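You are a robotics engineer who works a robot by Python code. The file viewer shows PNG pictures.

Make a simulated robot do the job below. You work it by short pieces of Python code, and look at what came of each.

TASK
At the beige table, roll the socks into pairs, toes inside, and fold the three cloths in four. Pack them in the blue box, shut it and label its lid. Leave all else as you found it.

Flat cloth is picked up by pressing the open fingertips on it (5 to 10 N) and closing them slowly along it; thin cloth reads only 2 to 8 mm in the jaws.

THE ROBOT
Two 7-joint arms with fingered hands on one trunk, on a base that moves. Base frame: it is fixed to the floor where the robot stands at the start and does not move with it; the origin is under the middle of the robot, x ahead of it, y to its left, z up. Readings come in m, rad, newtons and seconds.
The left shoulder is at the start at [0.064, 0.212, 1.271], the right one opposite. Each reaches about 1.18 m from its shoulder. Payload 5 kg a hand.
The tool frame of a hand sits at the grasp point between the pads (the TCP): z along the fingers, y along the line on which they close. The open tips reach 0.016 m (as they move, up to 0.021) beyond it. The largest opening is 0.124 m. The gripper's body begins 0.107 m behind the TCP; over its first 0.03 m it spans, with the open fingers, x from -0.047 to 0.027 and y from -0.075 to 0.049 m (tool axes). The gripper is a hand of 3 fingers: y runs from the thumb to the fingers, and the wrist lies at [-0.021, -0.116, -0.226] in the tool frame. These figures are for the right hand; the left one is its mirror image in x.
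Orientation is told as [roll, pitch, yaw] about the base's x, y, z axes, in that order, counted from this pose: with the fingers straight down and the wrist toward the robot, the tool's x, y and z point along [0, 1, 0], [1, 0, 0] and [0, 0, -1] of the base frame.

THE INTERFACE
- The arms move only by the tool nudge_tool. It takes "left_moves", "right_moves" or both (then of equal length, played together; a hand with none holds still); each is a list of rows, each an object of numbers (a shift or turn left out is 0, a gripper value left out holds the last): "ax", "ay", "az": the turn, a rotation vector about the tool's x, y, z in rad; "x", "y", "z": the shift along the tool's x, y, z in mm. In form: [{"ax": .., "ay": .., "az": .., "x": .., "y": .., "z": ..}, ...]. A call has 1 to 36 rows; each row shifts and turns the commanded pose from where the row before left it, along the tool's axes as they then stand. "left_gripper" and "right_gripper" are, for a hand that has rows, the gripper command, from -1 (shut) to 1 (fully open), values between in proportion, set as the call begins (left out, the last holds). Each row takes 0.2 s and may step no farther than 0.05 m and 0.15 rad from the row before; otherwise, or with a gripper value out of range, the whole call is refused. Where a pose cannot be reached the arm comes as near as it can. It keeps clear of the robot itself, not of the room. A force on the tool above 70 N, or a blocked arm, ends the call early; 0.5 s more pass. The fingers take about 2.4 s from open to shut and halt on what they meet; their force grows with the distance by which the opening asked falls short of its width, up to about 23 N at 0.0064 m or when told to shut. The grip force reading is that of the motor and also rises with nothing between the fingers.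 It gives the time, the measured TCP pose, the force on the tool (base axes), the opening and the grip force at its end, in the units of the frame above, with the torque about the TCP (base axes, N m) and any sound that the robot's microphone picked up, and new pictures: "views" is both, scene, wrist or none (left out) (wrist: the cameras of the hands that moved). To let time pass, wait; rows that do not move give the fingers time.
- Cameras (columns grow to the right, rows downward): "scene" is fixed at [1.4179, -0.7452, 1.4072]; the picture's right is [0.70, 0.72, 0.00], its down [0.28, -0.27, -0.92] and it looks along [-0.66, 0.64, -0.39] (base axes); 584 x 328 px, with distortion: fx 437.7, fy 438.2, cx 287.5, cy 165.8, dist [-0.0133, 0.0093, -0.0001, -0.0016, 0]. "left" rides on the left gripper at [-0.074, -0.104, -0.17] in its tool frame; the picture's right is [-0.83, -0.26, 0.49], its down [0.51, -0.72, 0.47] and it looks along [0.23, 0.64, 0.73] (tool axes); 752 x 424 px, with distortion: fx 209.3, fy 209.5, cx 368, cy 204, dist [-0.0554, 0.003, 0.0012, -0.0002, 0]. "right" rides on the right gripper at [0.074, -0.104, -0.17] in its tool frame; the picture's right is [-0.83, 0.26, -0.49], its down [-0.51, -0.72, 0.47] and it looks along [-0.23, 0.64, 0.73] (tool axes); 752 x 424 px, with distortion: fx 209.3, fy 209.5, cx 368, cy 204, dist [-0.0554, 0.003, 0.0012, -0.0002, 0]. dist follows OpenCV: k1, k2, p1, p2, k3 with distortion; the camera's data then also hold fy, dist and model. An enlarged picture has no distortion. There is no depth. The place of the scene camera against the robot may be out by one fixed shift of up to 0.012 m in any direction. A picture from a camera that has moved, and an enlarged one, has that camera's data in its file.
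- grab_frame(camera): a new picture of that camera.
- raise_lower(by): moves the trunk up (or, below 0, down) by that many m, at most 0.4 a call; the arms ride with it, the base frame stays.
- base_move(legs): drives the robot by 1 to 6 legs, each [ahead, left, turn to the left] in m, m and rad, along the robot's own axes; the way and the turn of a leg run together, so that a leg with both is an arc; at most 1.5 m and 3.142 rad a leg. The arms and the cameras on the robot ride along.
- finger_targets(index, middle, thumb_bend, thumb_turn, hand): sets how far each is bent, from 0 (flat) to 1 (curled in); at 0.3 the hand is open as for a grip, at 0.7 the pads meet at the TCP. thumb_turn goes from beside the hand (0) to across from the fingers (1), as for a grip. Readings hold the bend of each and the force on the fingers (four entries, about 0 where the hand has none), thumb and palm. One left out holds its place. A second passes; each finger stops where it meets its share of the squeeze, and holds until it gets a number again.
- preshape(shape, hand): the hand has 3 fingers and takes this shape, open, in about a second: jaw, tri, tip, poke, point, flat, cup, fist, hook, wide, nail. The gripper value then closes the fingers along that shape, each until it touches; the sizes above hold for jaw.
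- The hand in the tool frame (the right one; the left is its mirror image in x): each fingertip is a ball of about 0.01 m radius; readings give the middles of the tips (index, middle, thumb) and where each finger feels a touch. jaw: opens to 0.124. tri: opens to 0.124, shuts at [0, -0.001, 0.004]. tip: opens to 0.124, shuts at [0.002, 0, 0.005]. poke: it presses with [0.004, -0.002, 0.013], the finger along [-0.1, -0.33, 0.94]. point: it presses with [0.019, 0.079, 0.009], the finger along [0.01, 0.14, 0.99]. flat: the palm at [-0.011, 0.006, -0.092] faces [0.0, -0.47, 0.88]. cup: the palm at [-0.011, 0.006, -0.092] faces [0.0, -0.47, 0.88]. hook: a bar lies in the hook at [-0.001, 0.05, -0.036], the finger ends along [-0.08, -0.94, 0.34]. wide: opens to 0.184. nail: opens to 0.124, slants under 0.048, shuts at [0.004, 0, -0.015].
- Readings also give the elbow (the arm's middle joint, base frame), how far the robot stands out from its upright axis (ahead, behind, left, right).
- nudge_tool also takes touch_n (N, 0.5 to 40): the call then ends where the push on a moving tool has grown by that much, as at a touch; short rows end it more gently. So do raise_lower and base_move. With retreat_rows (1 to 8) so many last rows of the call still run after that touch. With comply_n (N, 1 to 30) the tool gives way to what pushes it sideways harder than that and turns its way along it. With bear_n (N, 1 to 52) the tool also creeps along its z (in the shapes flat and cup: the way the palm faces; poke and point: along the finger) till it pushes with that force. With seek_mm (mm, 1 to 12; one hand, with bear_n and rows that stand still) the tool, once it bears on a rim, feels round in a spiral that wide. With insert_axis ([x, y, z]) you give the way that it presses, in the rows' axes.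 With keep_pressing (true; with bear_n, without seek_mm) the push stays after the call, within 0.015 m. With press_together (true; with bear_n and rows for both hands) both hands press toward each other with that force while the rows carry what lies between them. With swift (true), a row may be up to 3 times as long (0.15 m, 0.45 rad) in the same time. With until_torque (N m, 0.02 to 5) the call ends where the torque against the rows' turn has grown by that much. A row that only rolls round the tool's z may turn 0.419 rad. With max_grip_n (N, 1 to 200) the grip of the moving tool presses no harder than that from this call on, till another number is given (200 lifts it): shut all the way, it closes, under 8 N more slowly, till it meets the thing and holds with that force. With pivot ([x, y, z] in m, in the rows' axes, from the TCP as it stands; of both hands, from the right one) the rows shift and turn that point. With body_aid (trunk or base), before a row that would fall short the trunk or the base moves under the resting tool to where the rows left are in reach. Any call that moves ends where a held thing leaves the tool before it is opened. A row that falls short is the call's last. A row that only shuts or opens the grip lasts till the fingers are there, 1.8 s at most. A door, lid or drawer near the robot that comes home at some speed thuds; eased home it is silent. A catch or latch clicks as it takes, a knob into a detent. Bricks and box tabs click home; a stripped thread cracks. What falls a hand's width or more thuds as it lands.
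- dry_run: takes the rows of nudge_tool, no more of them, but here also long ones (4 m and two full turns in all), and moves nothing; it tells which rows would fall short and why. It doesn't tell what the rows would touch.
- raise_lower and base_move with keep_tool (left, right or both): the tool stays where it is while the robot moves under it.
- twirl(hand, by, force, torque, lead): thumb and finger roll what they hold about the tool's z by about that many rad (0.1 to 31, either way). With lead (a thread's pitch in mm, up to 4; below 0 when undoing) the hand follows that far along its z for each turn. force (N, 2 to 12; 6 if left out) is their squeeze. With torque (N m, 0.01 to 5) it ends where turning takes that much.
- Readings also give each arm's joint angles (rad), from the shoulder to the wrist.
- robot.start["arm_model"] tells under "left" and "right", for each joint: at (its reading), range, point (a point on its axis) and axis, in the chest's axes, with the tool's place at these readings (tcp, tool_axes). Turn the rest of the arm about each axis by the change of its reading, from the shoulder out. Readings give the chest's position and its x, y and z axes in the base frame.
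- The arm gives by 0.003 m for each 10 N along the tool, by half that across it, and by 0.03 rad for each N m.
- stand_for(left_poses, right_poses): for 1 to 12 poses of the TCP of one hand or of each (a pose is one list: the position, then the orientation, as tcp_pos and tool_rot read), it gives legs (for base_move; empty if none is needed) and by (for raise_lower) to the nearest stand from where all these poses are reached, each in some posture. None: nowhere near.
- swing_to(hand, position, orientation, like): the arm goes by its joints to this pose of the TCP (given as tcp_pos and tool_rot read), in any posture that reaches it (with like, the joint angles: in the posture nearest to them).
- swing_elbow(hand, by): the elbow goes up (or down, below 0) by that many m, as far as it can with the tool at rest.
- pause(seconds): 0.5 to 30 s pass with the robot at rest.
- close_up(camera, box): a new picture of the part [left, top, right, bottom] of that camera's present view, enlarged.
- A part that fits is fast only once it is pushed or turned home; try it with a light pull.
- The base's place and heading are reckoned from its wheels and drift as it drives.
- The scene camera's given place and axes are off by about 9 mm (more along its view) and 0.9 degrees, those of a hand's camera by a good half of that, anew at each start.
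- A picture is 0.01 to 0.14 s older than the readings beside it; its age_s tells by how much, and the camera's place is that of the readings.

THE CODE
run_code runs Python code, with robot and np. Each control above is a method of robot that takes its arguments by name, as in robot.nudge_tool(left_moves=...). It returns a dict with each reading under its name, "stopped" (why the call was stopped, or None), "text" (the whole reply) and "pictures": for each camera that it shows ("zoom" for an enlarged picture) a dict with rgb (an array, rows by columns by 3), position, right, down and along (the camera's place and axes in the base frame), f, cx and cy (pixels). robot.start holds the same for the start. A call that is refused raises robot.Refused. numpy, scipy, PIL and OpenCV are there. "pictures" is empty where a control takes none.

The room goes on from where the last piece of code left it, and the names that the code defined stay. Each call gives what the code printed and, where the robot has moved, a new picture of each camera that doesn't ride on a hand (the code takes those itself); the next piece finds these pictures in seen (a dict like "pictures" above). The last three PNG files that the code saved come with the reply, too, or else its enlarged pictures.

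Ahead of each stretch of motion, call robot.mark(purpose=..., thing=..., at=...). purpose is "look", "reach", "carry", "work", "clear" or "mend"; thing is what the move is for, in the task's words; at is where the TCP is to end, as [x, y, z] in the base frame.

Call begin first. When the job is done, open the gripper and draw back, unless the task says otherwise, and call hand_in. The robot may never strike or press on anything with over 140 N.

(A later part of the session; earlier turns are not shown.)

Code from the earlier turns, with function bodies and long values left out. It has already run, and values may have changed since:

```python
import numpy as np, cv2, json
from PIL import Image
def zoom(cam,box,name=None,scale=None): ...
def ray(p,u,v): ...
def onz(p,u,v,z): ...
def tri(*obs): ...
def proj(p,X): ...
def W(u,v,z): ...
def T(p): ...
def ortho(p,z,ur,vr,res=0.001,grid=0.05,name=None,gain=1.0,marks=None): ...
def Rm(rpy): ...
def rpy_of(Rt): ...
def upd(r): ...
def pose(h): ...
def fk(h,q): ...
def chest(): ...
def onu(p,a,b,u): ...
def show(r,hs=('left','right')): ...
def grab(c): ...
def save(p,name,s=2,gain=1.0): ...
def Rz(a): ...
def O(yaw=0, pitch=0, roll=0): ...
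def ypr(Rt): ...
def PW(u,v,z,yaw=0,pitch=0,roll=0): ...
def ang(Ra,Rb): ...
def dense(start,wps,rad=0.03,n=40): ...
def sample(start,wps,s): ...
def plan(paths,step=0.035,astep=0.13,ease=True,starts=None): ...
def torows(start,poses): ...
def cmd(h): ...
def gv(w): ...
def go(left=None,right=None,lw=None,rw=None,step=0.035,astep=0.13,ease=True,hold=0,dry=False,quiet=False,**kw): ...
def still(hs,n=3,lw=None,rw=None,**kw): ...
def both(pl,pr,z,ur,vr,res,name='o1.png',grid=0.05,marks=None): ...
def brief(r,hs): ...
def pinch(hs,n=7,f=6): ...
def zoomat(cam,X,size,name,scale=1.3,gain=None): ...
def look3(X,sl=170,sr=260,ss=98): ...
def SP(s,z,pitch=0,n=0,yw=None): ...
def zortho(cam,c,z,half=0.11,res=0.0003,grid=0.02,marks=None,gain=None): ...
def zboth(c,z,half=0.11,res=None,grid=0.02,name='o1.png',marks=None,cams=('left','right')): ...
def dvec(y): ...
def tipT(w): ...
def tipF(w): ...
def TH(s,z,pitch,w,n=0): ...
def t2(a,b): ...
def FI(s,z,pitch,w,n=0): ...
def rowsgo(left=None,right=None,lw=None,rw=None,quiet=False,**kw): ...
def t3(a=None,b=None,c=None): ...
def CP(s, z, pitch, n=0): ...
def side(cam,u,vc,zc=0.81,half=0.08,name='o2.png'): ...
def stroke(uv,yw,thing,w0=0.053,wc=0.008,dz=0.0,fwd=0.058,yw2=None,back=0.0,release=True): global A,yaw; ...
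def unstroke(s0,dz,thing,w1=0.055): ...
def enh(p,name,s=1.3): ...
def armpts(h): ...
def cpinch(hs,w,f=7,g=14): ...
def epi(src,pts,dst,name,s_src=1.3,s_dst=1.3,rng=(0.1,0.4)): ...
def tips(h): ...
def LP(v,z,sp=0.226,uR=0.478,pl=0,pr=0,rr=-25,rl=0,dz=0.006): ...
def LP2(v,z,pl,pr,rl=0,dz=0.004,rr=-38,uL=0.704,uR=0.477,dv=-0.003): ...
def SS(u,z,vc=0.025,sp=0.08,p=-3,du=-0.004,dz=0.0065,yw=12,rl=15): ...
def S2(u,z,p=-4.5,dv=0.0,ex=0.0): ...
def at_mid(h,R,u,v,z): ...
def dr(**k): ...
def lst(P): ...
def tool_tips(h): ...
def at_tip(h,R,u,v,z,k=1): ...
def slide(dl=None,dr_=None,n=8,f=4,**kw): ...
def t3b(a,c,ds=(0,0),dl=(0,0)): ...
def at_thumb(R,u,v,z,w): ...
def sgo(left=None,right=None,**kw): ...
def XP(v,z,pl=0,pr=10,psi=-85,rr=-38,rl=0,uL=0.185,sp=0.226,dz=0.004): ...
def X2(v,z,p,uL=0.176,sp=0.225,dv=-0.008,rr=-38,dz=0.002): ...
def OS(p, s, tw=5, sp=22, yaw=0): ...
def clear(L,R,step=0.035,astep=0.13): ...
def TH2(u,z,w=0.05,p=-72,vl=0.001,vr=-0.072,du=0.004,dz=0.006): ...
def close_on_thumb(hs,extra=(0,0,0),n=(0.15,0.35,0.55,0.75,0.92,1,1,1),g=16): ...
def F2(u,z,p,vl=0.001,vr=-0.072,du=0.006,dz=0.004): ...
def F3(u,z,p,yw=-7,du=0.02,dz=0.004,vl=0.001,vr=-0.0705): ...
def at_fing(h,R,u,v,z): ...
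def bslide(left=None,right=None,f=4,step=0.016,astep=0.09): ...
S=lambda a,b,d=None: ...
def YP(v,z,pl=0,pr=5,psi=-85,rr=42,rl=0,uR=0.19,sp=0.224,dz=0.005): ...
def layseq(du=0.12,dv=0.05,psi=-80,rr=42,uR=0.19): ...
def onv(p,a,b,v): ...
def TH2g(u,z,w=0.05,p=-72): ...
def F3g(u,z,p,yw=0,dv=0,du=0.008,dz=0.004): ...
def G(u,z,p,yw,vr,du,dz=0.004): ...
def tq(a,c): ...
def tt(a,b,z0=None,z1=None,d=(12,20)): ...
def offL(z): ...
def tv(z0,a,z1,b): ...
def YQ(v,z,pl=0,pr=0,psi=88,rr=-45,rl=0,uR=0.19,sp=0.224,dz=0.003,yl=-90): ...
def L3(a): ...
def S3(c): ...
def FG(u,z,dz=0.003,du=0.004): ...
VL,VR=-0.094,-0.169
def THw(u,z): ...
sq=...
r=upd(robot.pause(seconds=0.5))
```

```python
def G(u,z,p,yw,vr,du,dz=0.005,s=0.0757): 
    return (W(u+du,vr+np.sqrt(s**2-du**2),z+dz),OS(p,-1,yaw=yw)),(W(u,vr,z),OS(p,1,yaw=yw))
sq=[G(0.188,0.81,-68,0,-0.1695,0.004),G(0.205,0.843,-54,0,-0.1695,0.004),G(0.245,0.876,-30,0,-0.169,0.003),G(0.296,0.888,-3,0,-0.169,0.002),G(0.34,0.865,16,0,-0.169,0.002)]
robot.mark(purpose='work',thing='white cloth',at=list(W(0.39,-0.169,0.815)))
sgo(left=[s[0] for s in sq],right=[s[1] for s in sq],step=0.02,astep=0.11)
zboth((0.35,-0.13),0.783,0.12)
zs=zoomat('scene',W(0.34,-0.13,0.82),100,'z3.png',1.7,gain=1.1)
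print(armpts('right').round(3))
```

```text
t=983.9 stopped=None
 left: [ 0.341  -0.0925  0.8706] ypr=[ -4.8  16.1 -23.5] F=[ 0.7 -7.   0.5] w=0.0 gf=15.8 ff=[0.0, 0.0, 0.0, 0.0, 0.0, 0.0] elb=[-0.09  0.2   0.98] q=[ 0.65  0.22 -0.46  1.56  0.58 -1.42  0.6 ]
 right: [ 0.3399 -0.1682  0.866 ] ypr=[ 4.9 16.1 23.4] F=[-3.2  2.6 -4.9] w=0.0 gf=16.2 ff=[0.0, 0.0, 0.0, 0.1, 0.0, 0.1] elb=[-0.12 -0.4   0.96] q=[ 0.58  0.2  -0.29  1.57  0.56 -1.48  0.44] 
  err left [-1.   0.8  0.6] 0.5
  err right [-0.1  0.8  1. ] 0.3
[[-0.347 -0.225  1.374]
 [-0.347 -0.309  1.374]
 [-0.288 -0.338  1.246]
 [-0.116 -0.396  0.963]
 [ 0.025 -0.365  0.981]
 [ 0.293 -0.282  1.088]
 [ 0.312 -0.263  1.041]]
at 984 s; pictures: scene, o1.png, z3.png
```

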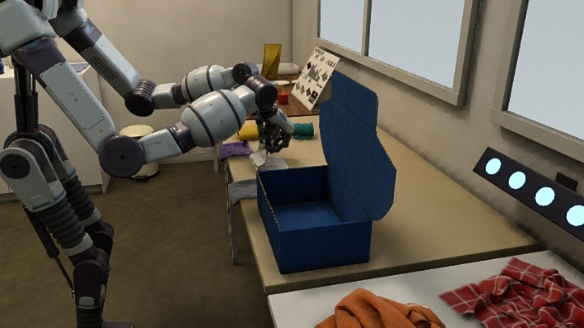

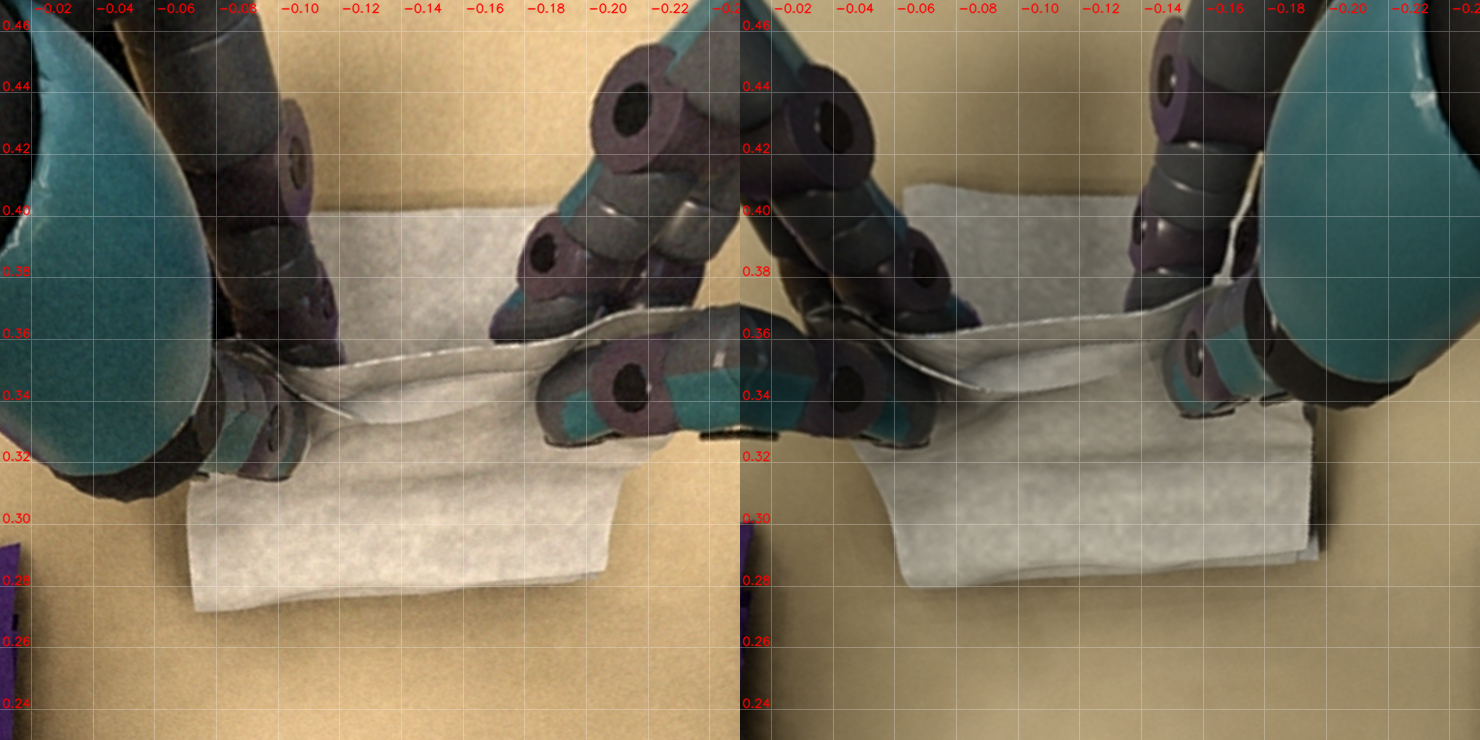

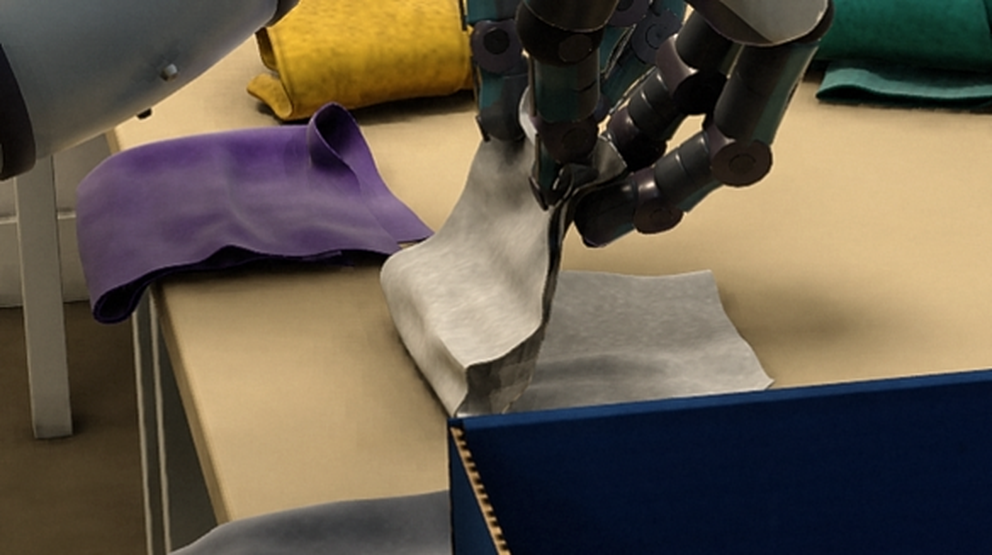

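```python
print(T(pose('left')[0]),T(pose('right')[0]))
sq=[G(0.370,0.842,24,-2,-0.168,0.007,s=0.0748),G(0.389,0.814,30,-3,-0.167,0.009,s=0.0745)]
p,Rr=sq[-1][1]; print('wrist',T(p+Rr@np.array([-0.021,-0.116,-0.226])))
sgo(left=[s[0] for s in sq],right=[s[1] for s in sq],step=0.016,astep=0.09)
zboth((0.35,-0.13),0.79,0.11)
zs=zoomat('scene',W(0.36,-0.13,0.80),100,'z3.png',1.7,gain=1.1)
print(armpts('right').round(3))
```

```text
[ 0.341  -0.0925  0.8706] [ 0.3399 -0.1682  0.866 ]
wrist [ 0.3917 -0.2811  1.0419]
t=985.9 stopped=None
 left: [ 0.3983 -0.0928  0.8207] ypr=[ -8.7  29.6 -24.8] F=[-0.1 -6.7  0.2] w=0.0 gf=16.2 ff=[0.1, 0.0, 0.0, 0.0, 0.0, 0.0] elb=[-0.01  0.17  1.04] q=[ 0.88  0.15 -0.53  1.06  0.75 -1.42  0.46]
 right: [ 0.3891 -0.1669  0.8153] ypr=[ 2.7 30.  25. ] F=[-3.   1.7 -5.8] w=0.0 gf=15.2 ff=[0.0, 0.1, 0.1, 0.0, 0.0, 0.0] elb=[-0.04 -0.39  1.02] q=[ 0.79  0.2  -0.41  1.16  0.7  -1.46  0.48] 
  err left [0.3 0.3 1.7] 0.3
  err right [0.1 0.1 1.3] 0.2
[[-0.347 -0.225  1.373]
 [-0.347 -0.309  1.373]
 [-0.262 -0.338  1.261]
 [-0.036 -0.391  1.017]
 [ 0.106 -0.365  1.003]
 [ 0.392 -0.282  1.042]
 [ 0.4   -0.263  0.991]]
at 986 s; pictures: scene, o1.png, z3.png
```

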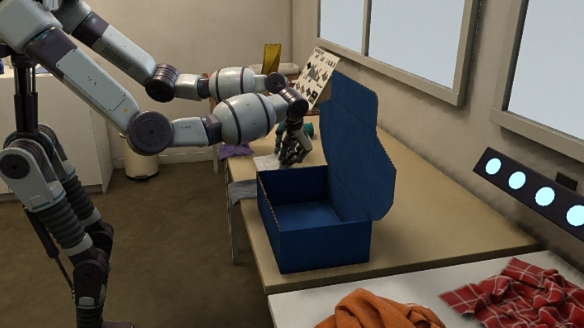

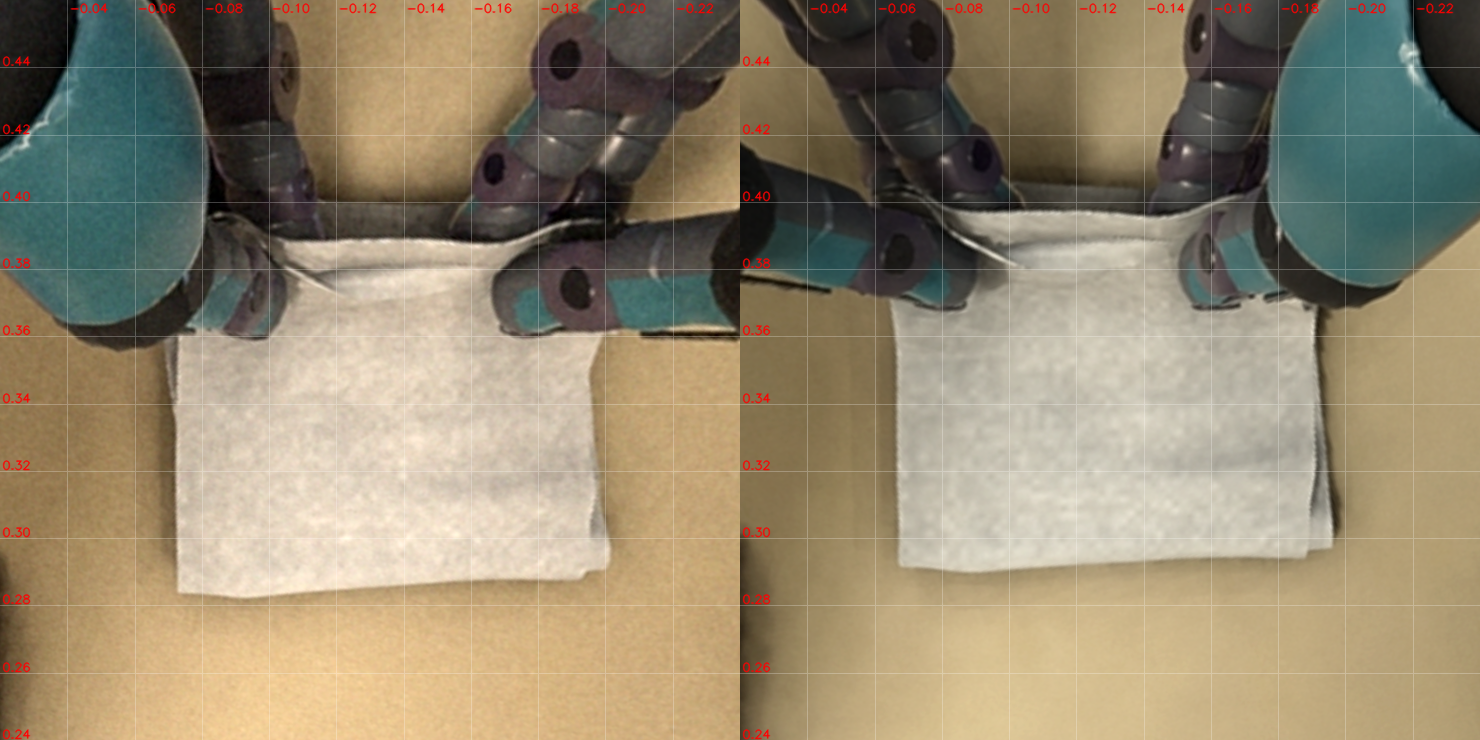

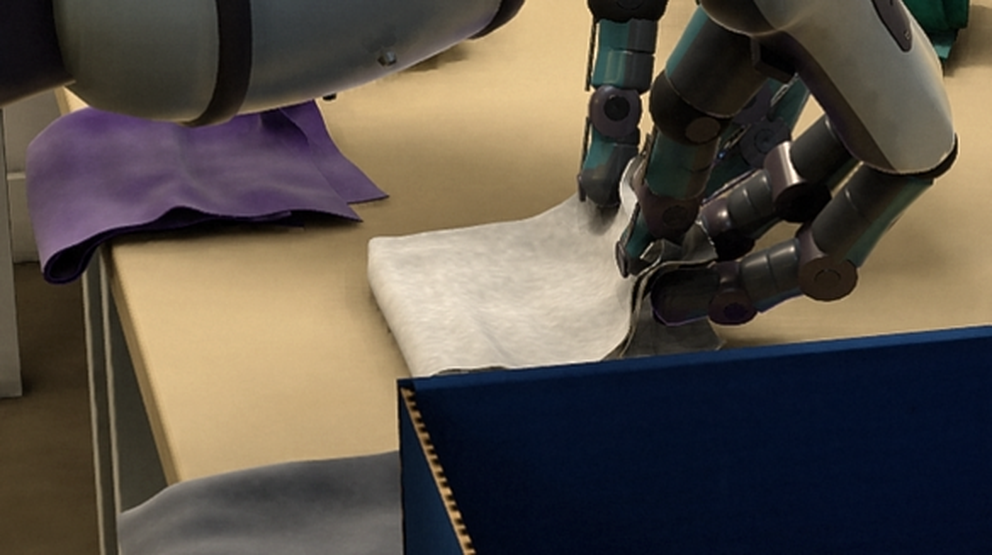

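```python
a,b=G(0.383,0.812,30,-3,-0.167,0.009,s=0.0745)
go(left=[a],right=[b],step=0.007,quiet=True)
robot.mark(purpose='clear',thing='white cloth',at=list(W(0.41,-0.165,0.88)))
still(['left','right'],2,lw=0.022,rw=0.022)
sq=[G(0.401,0.817,30,-3,-0.167,0.009),G(0.418,0.835,27,-4,-0.166,0.009),G(0.412,0.88,14,-5,-0.165,0.009)]
sgo(left=[s[0] for s in sq],right=[s[1] for s in sq],step=0.016,astep=0.09)
zboth((0.35,-0.13),0.79,0.11)
zs=zoomat('scene',W(0.36,-0.13,0.80),100,'z3.png',1.7,gain=1.1)
```

```text
t=988.4 stopped=None
 left: [ 0.3931 -0.0927  0.8162] ypr=[ -8.5  29.8 -24.7] F=[-0.4 -2.9  0.3] w=0.0204 gf=0.1 ff=[0.0, 0.0, 0.1, 0.0, 0.0, 0.1] elb=[-0.01  0.17  1.04] q=[ 0.87  0.16 -0.53  1.07  0.75 -1.42  0.46]
 right: [ 0.3834 -0.1675  0.8112] ypr=[ 2.6 29.9 24.9] F=[-2.6 -2.2 -5.7] w=0.0211 gf=0.0 ff=[0.0, 0.1, 0.1, 0.0, 0.1, 0.1] elb=[-0.04 -0.39  1.01] q=[ 0.78  0.21 -0.41  1.17  0.7  -1.46  0.49] 
t=990.3 stopped=None
 left: [ 0.4201 -0.09    0.8846] ypr=[-10.3  13.8 -23.2] F=[-0.4 -2.9  0.1] w=0.0207 gf=0.1 ff=[0.1, 0.0, 0.0, 0.0, 0.0, 0.0] elb=[-0.03  0.2   1.03] q=[ 0.83  0.21 -0.52  1.31  0.69 -1.32  0.44]
 right: [ 0.4117 -0.1657  0.8792] ypr=[ 0.6 13.5 23.1] F=[-1.8 -1.4 -4.9] w=0.0211 gf=0.1 ff=[0.0, 0.0, 0.0, 0.0, 0.0, 0.1] elb=[-0.06 -0.41  1.  ] q=[ 0.73  0.25 -0.4   1.42  0.59 -1.35  0.53] 
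  err left [-0.9 -0.2 -0.4] 0.2
  err right [-0.3 -0.7 -0.8] 0.7
at 990 s; pictures: scene, o1.png, z3.png
```

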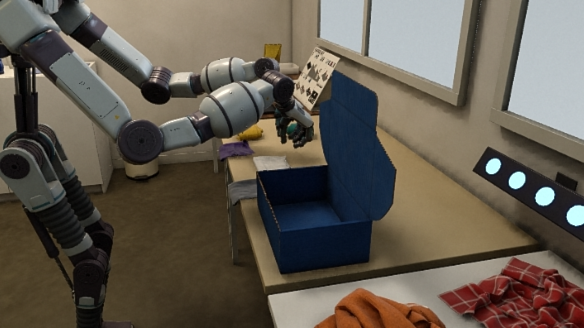

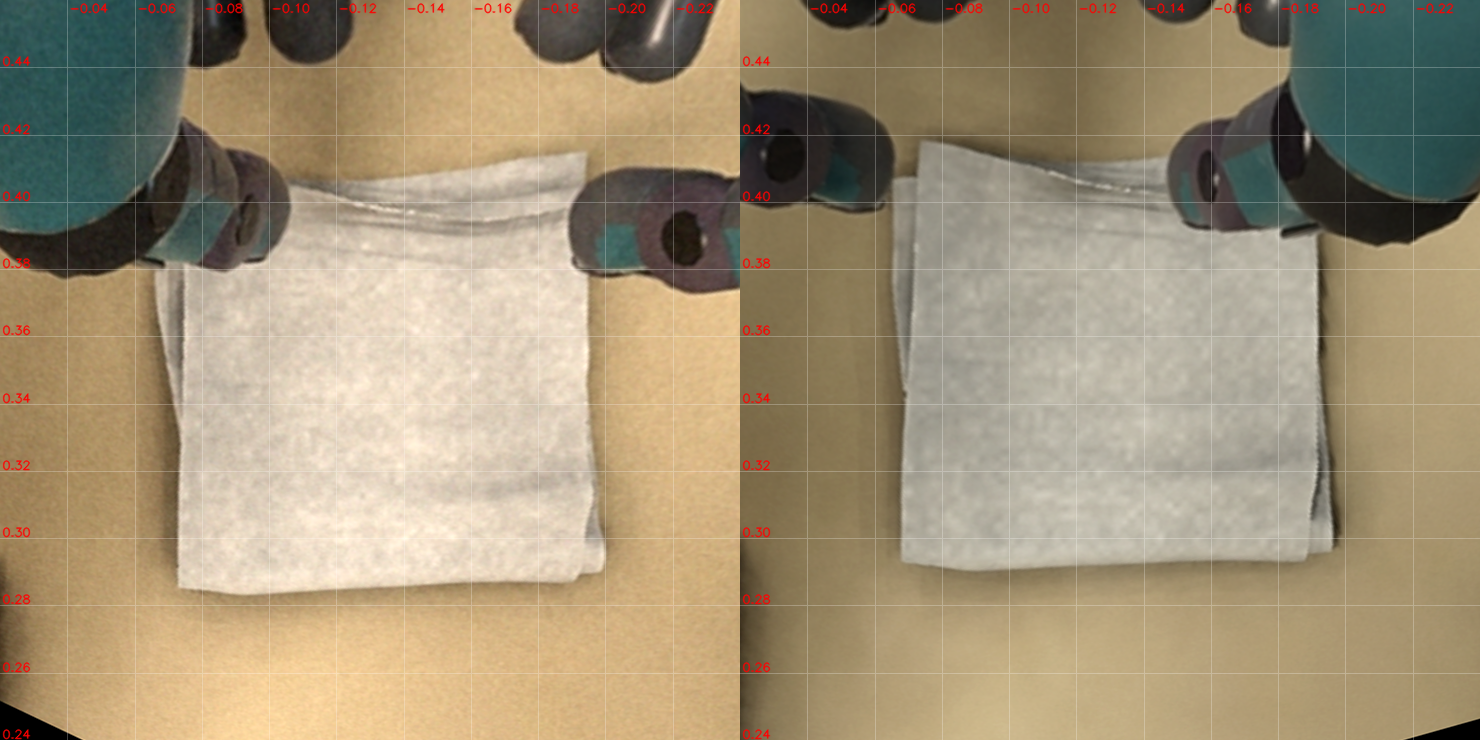

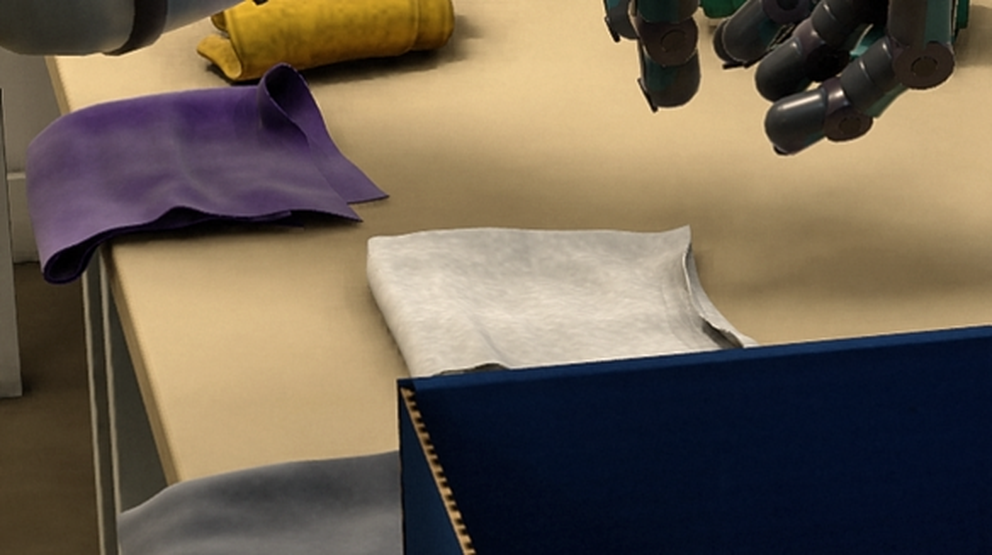

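```python
zs=zoomat('scene',W(0.38,-0.6,0.97),400,'z3.png',1.7,gain=1.5)
pr=grab('right'); save(pr,'z2.png',1.6,1.3)
pl_=grab('left'); save(pl_,'z1.png',1.6,1.3)
PS=[PW(0.18,0.055,0.785,0,-70,0),PW(0.18,-0.13,0.785,0,-70,0),PW(0.18,-0.31,0.785,-10,-70,0),PW(0.36,-0.47,0.92,-90,30,0),PW(0.36,-0.56,0.81,-90,33,0),PW(0.36,-0.6,0.85,-90,30,0)]
r=robot.stand_for(left_poses=[lst(p) for p in PS]); print(r['text'])
r=robot.stand_for(left_poses=[lst(p) for p in PS+[PW(0.36,-0.69,0.82,-90,0,0),PW(0.31,0.19,0.80,-10,0,0)]]); print(r['text'])
r=robot.stand_for(left_poses=[lst(p) for p in [PW(0.36,-0.69,0.82,-90,0,0),PW(0.31,0.19,0.80,-10,0,0),PW(0.54,0.17,0.80,-90,0,0)]]); print(r['text'])
```

```text
legs: [[0.075, -0.225, 0.0], [0.0, 0.0, -0.262]]
by: -0.1
legs: [[0.075, -0.225, 0.0], [0.0, 0.0, -0.262]]
by: -0.1
legs: [[0.225, -0.15, 0.0]]
by: -0.1
at 990 s; pictures: scene, z3.png, z2.png, z1.png
```

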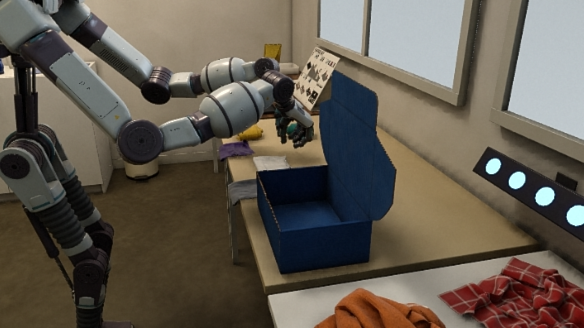

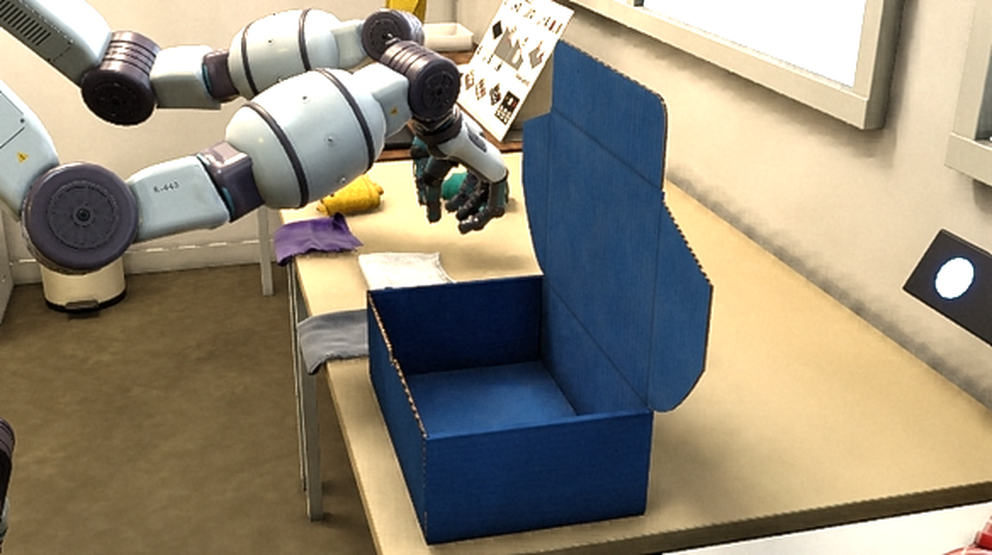

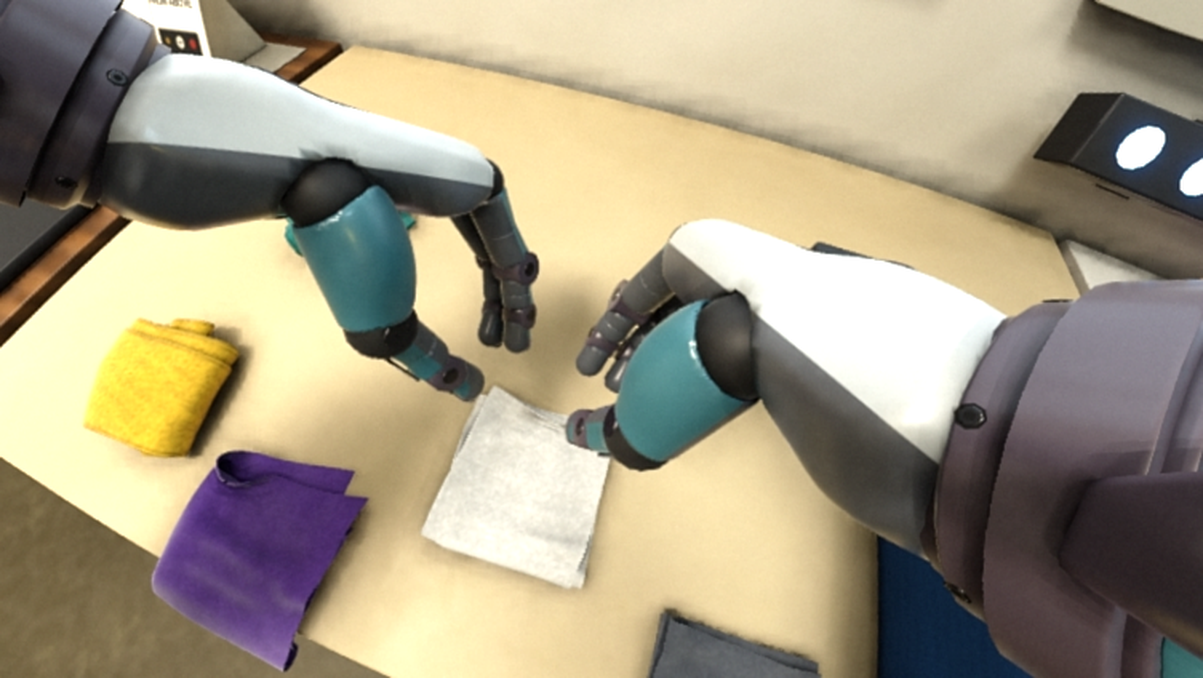

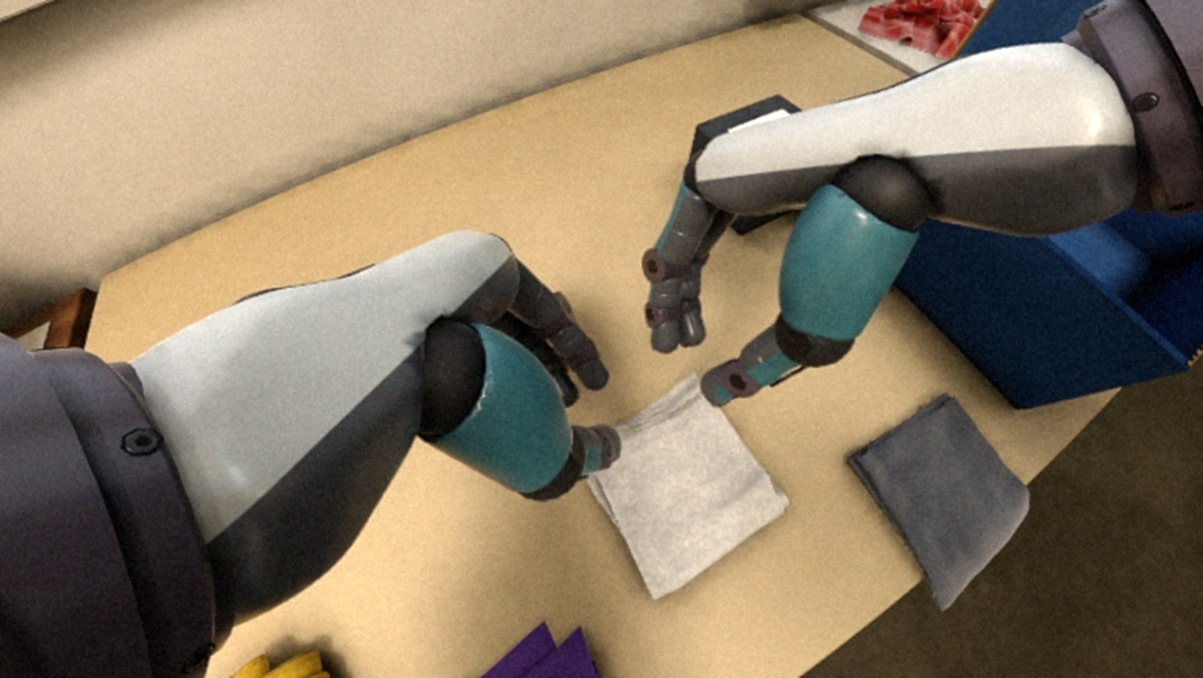

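```python
print((proj(zs,[W(*t) for t in tips('right')])*1.7).round(0),(proj(zs,[W(*t) for t in tips('left')])*1.7).round(0))
dsr=np.array([16.,-4.])
def SZ(px,z): q=S3(px); return T(onz(zs,q[0]/1.7,q[1]/1.7,z)).round(4)
def SV(px,v): q=S3(px); return T(onv(zs,q[0]/1.7,q[1]/1.7,v)).round(4)
print('bottom right',SZ((429,545),0.778),SZ((645,514),0.778),'bottom left near',SZ((370,375),0.778))
vb=SZ((429,545),0.778)[1]
print('top right',SV((427,440),vb),SV((652,414),SZ((645,514),0.778)[1]))
for z in (0.88,0.89): print(z,'left top',SZ((367,291),z),SZ((541,277),z),'right top',SZ((427,440),z),SZ((652,414),z))
print('floor far-left',SZ((541,360),0.782))
for nm,px,v in [('lid R bottom',(647,412),-0.755),('lid R top',(664,192),-0.755),('tuck R',(665,100),-0.755),('lid L bottom',(545,277),-0.44),('lid L top',(548,113),-0.44),('tuck L',(558,40),-0.44)]: print(nm,SV(px,v))
print('grey corners',SZ((298,322),0.785),SZ((307,373),0.775))
```

```text
[[443. 222.]
 [446. 234.]
 [416. 222.]] [[439. 208.]
 [436. 209.]
 [410. 201.]]
bottom right [ 0.2506 -0.7741  0.778 ] [ 0.4678 -0.7766  0.778 ] bottom left near [ 0.2525 -0.4246  0.778 ]
top right [ 0.2501 -0.7741  0.8927] [ 0.4669 -0.7766  0.891 ]
0.88 left top [ 0.2562 -0.3997  0.88  ] [ 0.4754 -0.4084  0.88  ] right top [ 0.2543 -0.7537  0.88  ] [ 0.4752 -0.7591  0.88  ]
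0.89 left top [ 0.2528 -0.4224  0.89  ] [ 0.4679 -0.431   0.89  ] right top [ 0.251  -0.7698  0.89  ] [ 0.4676 -0.7751  0.89  ]
floor far-left [ 0.467  -0.4439  0.782 ]
lid R bottom [ 0.4717 -0.755   0.8804]
lid R top [ 0.4719 -0.755   1.1039]
tuck R [ 0.4664 -0.755   1.1872]
lid L bottom [ 0.47   -0.44    0.8935]
lid L top [ 0.4671 -0.44    1.0983]
tuck L [ 0.4762 -0.44    1.1814]
grey corners [ 0.1812 -0.2646  0.785 ] [ 0.1782 -0.395   0.775 ]
at 990 s; pictures: none, as the robot has not moved
```

```python
Lp=[PW(0.395,-0.105,0.865,-20,7,-13),PW(0.364,-0.128,0.835,-35,-1,0),PW(0.362,-0.131,0.816,-37,-1.3,0)]
Rp=[PW(0.36,-0.215,0.93,3,5,15),PW(0.21,-0.37,1.06,10,-3,5),PW(0.10,-0.50,1.15,15,-5,0)]
print(clear(Lp,Rp))
robot.mark(purpose='reach',thing='white cloth',at=list(W(0.362,-0.131,0.803)))
r=sgo(left=Lp,right=Rp,lw=0.052,step=0.04)
if r and not r['stopped']:
    r=go(left=[PW(0.362,-0.131,0.796,-37,-1.3,0)],step=0.004,touch_n=2.0,ease=False)
    print(tips('left'))
    Image.fromarray(zortho('left',(0.35,-0.13),0.79,0.10,0.0003,gain=1.0)).save('o1.png')
```

```text
[np.float64(0.084), np.float64(0.092), np.float64(0.108), np.float64(0.135), np.float64(0.156), np.float64(0.169), np.float64(0.178), np.float64(0.192), np.float64(0.211), np.float64(0.233), np.float64(0.259), np.float64(0.288), np.float64(0.319), np.float64(0.35), np.float64(0.382), np.float64(0.414), np.float64(0.431)]
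t=993.7 stopped=None
 left: [ 0.3619 -0.1301  0.8155] ypr=[-37.   -1.4  -0.1] F=[-0.6 -1.3  0. ] w=0.0488 gf=0.1 ff=[0.1, 0.0, 0.0, 0.1, 0.0, 0.0] elb=[-0.07  0.23  1.  ] q=[ 0.72  0.29 -0.75  1.49  0.55 -1.07  0.05]
 right: [ 0.1    -0.4992  1.1508] ypr=[14.9 -4.9  0.3] F=[-1.4 -0.6 -3.1] w=0.0211 gf=0.0 ff=[0.0, 0.0, 0.0, 0.0, 0.0, 0.0] elb=[-0.34 -0.7   1.09] q=[ 0.05  0.92  0.48  2.39  1.13 -1.54  0.2 ] 
  err left [-0.1  0.9 -0.5] 0.1
  err right [0.  0.8 0.8] 0.3
t=995.3 stopped=stopped in row 5 (left hand): the force on the tool changed by as much as was asked; the commanded pose now lies on the row's line, as far along as the tool got
 left: [ 0.3624 -0.1316  0.8026] ypr=[-37.   -1.3  -0.1] F=[-0.3  0.2  0.7] w=0.0496 gf=0.1 ff=[0.1, 0.0, 0.1, 0.0, 0.0, 0.0] elb=[-0.08  0.22  0.99] q=[ 0.71  0.28 -0.75  1.47  0.55 -1.04  0.04] 
  err left [ 0.4 -0.6  6.6] 0.1
[[ 0.3848 -0.1597  0.798 ]
 [ 0.4002 -0.1403  0.7978]
 [ 0.3321 -0.1097  0.7982]]
at 995 s; pictures: scene, o1.png
```

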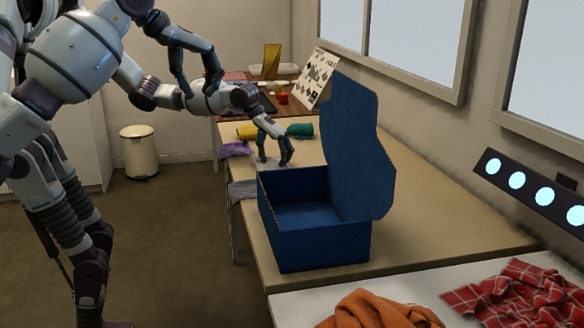

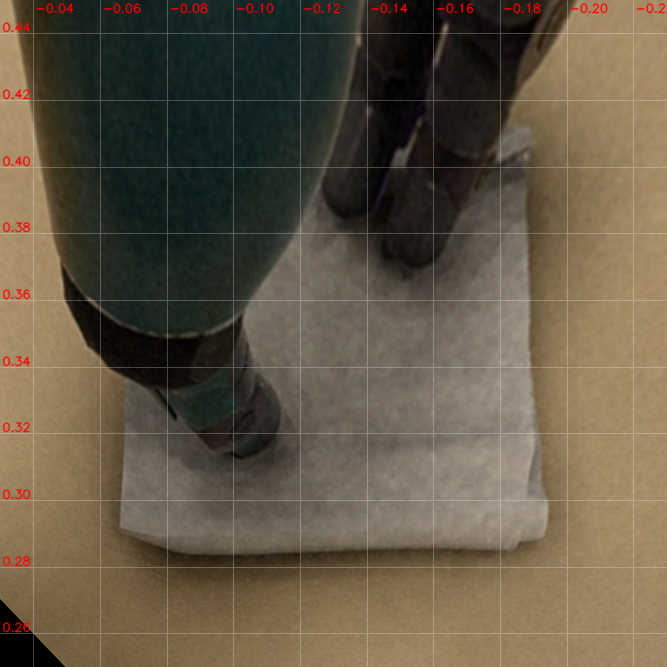

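```python
robot.mark(purpose='carry',thing='white cloth',at=list(W(0.245,-0.131,0.802)))
go(left=[(pose('left')[0]+np.array([0,0,-0.001]),O(-37,-1.3,0))],hold=1,bear_n=4,quiet=True)
bslide(left=[PW(0.2455,-0.131,0.8,-37,-1.3,0)],step=0.016)
Image.fromarray(zortho('left',(0.24,-0.13),0.79,0.10,0.0003,gain=1.2)).save('o1.png')
zs=zoomat('scene',W(0.24,-0.13,0.79),120,'z3.png',1.7,gain=1.2)
# dry run of the packing from the planned stand (offsets: base +0.075 u, -0.25 v)
def sh(P,du=0.075,dv=-0.25,dz=0): return (P[0]-W(du,dv,dz),P[1])
seq=[PW(0.24,-0.13,0.84,-35,-8,0),PW(0.16,-0.13,0.84,-15,-45,0),PW(0.15,-0.13,0.775,-10,-70,0),PW(0.185,-0.13,0.785,-10,-70,0),PW(0.21,-0.14,0.86,-15,-55,0),PW(0.28,-0.28,1.03,-55,-5,0),PW(0.36,-0.47,1.04,-90,30,0),PW(0.36,-0.475,0.90,-90,30,0),PW(0.36,-0.565,0.81,-90,33,0),PW(0.36,-0.60,0.85,-90,30,0)]
for du,dv in [(0.075,-0.25),(0.075,-0.3),(0.11,-0.28)]:
    print(du,dv,dr(left=[sh(P,du,dv) for P in seq]))
```

```text
t=998.4 stopped=None
 left: [ 0.2455 -0.1301  0.8018] ypr=[-37.1  -1.3   0.1] F=[ 0.8 -0.1  3.8] w=0.0514 gf=0.0 ff=[0.1, 0.1, 0.0, 0.0, 0.0, 0.0] elb=[-0.15  0.26  0.96] q=[ 0.53  0.37 -0.76  1.78  0.42 -1.13  0.18] 
  err left [ 0.   0.9 -0.1] 0.1
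0.075 -0.25 46 rows: every row is in reach
0.075 -0.3 47 rows: every row is in reach
0.11 -0.28 47 rows: every row is in reach
at 998 s; pictures: scene, o1.png, z3.png
```

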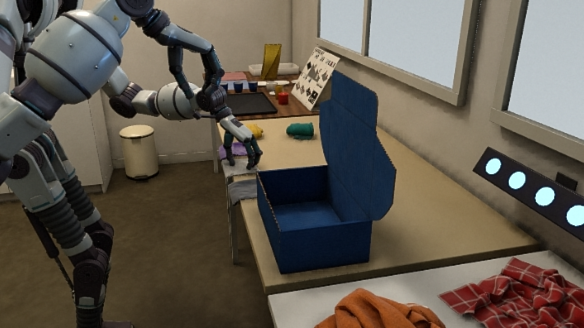

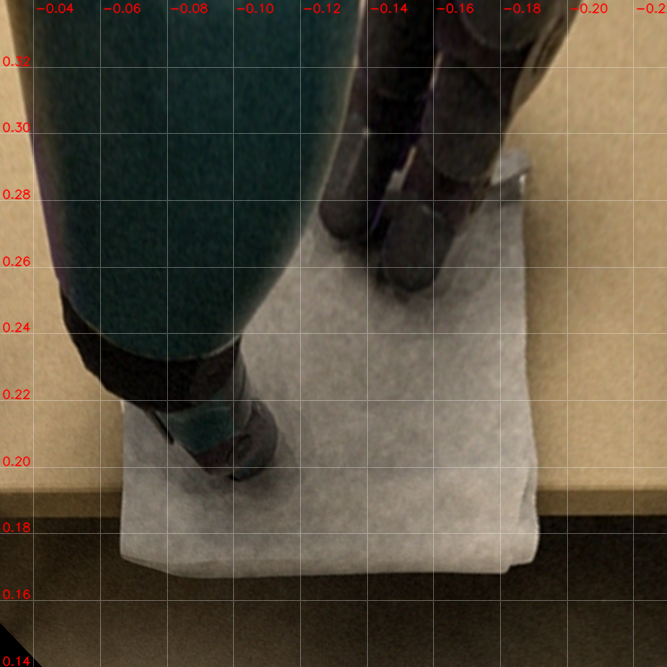

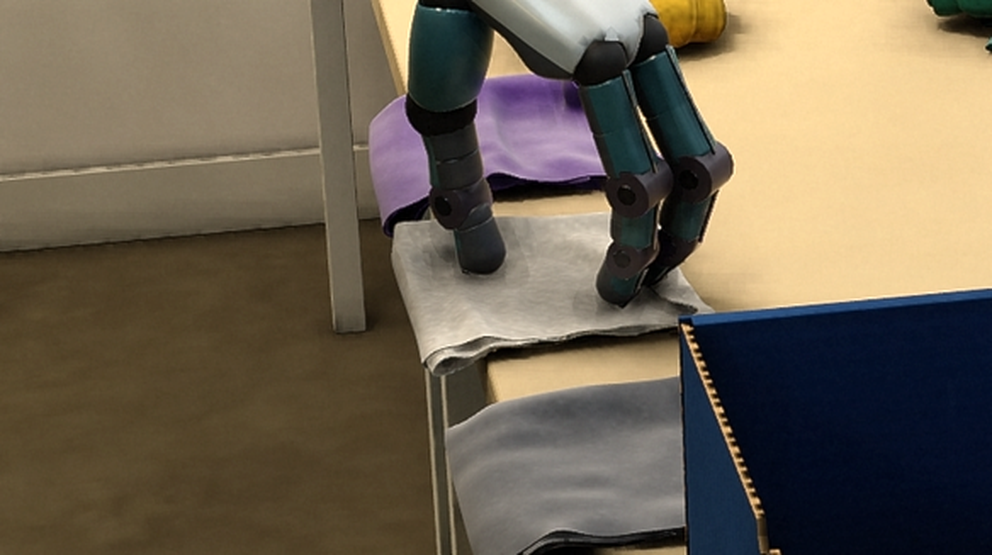

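```python
RE=O(-3,-69,0)
robot.mark(purpose='reach',thing='white cloth',at=list(W(0.192,-0.13,0.79)))
Lp=[PW(0.243,-0.131,0.83,-35,-5,0),PW(0.185,-0.13,0.855,-20,-32,0),PW(0.15,-0.13,0.82,-8,-56,0),at_thumb(RE,0.152,-0.131,0.752,0.05)]
pl,_=plan({'left':Lp}); print([T(p+R_@np.array([0,-0.036,0.003])).round(3)[[0,2]].tolist() for p,R_ in pl['left']])
sgo(left=Lp)
print(tips('left'))
zl=zoomat('left',W(0.185,-0.13,0.775),240,'z1.png',gain=1.5)
zs=zoomat('scene',W(0.2,-0.13,0.78),70,'z3.png',1.7,gain=1.2)
```

```text
[[0.215, 0.813], [0.205, 0.825], [0.192, 0.827], [0.179, 0.829], [0.166, 0.832], [0.156, 0.83], [0.149, 0.818], [0.142, 0.806], [0.136, 0.794], [0.137, 0.78], [0.147, 0.761], [0.152, 0.752]]
t=1002.1 stopped=None
 left: [ 0.1617 -0.1312  0.7849] ypr=[ -2.6 -68.9  -0.4] F=[ 0.9  1.5 -0.4] w=0.0522 gf=0.0 ff=[0.0, 0.1, 0.0, 0.1, 0.0, 0.1] elb=[-0.36  0.22  0.91] q=[ 0.08  0.29 -0.89  1.58 -1.99 -0.98  2.11] 
  err left [-0.5  0.3 -2. ] 0.2
[[ 0.1787 -0.141   0.8154]
 [ 0.1803 -0.1161  0.8163]
 [ 0.1505 -0.1303  0.7499]]
at 1002 s; pictures: scene, z1.png, z3.png
```

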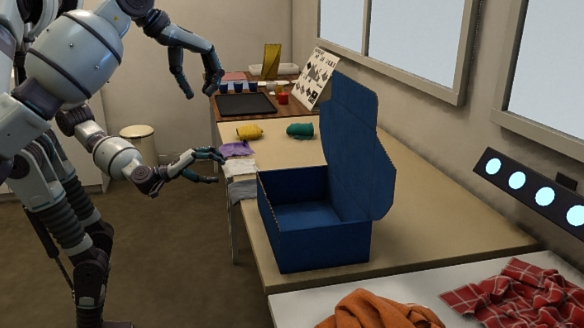

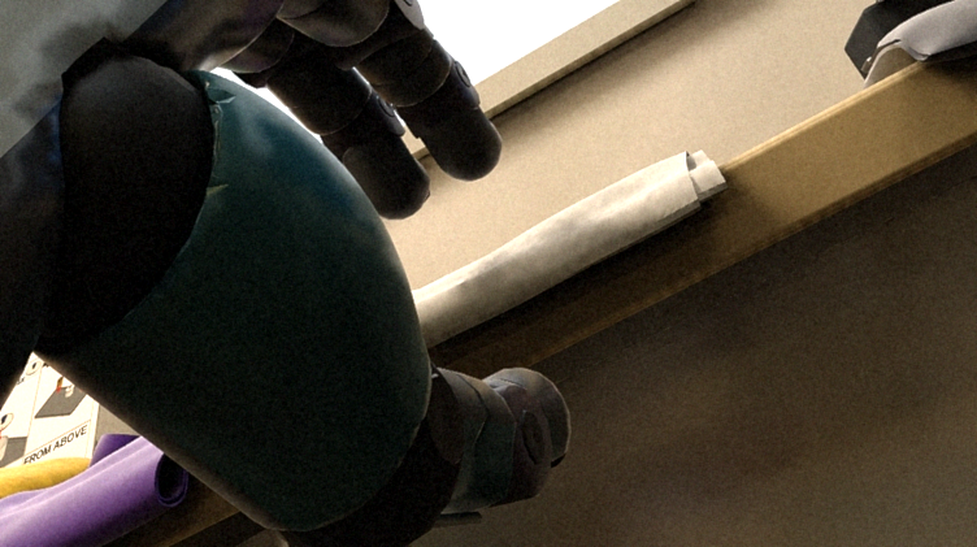

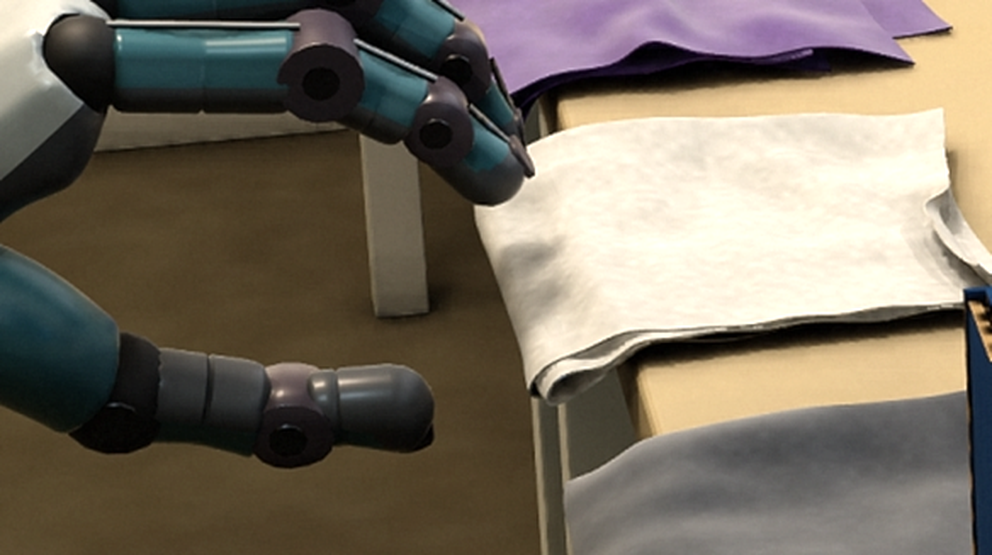

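```python
def edge_meas(thumb_px,tl,ts):
    """table top edge from one left-camera pixel and one scene pixel (both on the edge, which runs along v)"""
    global dsr
    dsr=np.array(thumb_px)-proj(zs,[W(*tips('left')[2])])[0]*1.7
    a=L3(tl); o1,d1=ray(zl,a[0]/1.3,a[1]/1.3); b=S3(ts); o2,d2=ray(zs,b[0]/1.7,b[1]/1.7)
    o1,d1,o2,d2=[T(x)[[0,2]] for x in (o1,d1,o2,d2)]
    t=np.linalg.solve(np.c_[d1,-d2],o2-o1); return (o1+t[0]*d1).round(4)
print((proj(zl,[W(*t) for t in tips('left')])+offL(zl))*1.3)
print('table edge (u,z)',edge_meas((397,405),(730,165),(637,368)))
print('fold end',t3(L3((715,175)),None,S3((538,385))))
for px in [(520,300),(500,258),(620,243),(440,343)]:
    q=L3(px); print(px,T(onu(zl,q[0]/1.3,q[1]/1.3,0.182)).round(4))
```

```text
[[473.6599 153.7138]
 [401.8407 193.2296]
 [511.9786 406.7295]]
table edge (u,z) [0.206  0.7825]
fold end (array([ 0.1818, -0.1956,  0.7796]), [0.001, 0.001])
(520, 300) [ 0.182  -0.1342  0.7737]
(500, 258) [ 0.182  -0.1341  0.7863]
(620, 243) [ 0.182  -0.1657  0.7747]
(440, 343) [ 0.182  -0.1081  0.7735]
at 1002 s; pictures: none, as the robot has not moved
```

```python
sgo(left=[at_thumb(RE,0.186,-0.131,0.757,0.052),at_thumb(RE,0.1925,-0.131,0.768,0.052)],step=0.014)
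robot.mark(purpose='work',thing='white cloth',at=list(W(0.194,-0.131,0.785)))
close_on_thumb(['left'],extra=(0.0,0,0.006),n=(0.15,0.35,0.55,0.75,0.92,1,1,1,1,1))
print(tips('left'))
zl=zoomat('left',W(0.19,-0.14,0.785),200,'z1.png',gain=1.8)
zs=zoomat('scene',W(0.22,-0.14,0.785),70,'z3.png',1.7,gain=1.2)
```

```text
t=1003.4 stopped=None
 left: [ 0.2032 -0.1319  0.8032] ypr=[ -2.7 -68.7  -0.2] F=[ 0.7  1.3 -0.3] w=0.0522 gf=0.0 ff=[0.0, 0.0, 0.0, 0.0, 0.0, 0.0] elb=[-0.33  0.22  0.9 ] q=[ 0.13  0.27 -0.86  1.58 -1.94 -0.92  2.08] 
  err left [ 0.2 -0.4 -0.6] 0.3
t=1005.9 stopped=None
 left: [ 0.1924 -0.1312  0.7874] ypr=[ -2.9 -68.9  -0.1] F=[-1.3  1.1  4.4] w=0.0 gf=0.0 ff=[0.1, 0.0, 0.0, 0.0, 0.0, 0.0] elb=[-0.33  0.22  0.9 ] q=[ 0.12  0.27 -0.88  1.55 -1.96 -0.96  2.11] 
[[ 0.2    -0.1402  0.7911]
 [ 0.2016 -0.1162  0.7934]
 [ 0.1911 -0.1315  0.7738]]
at 1006 s; pictures: scene, z1.png, z3.png
```

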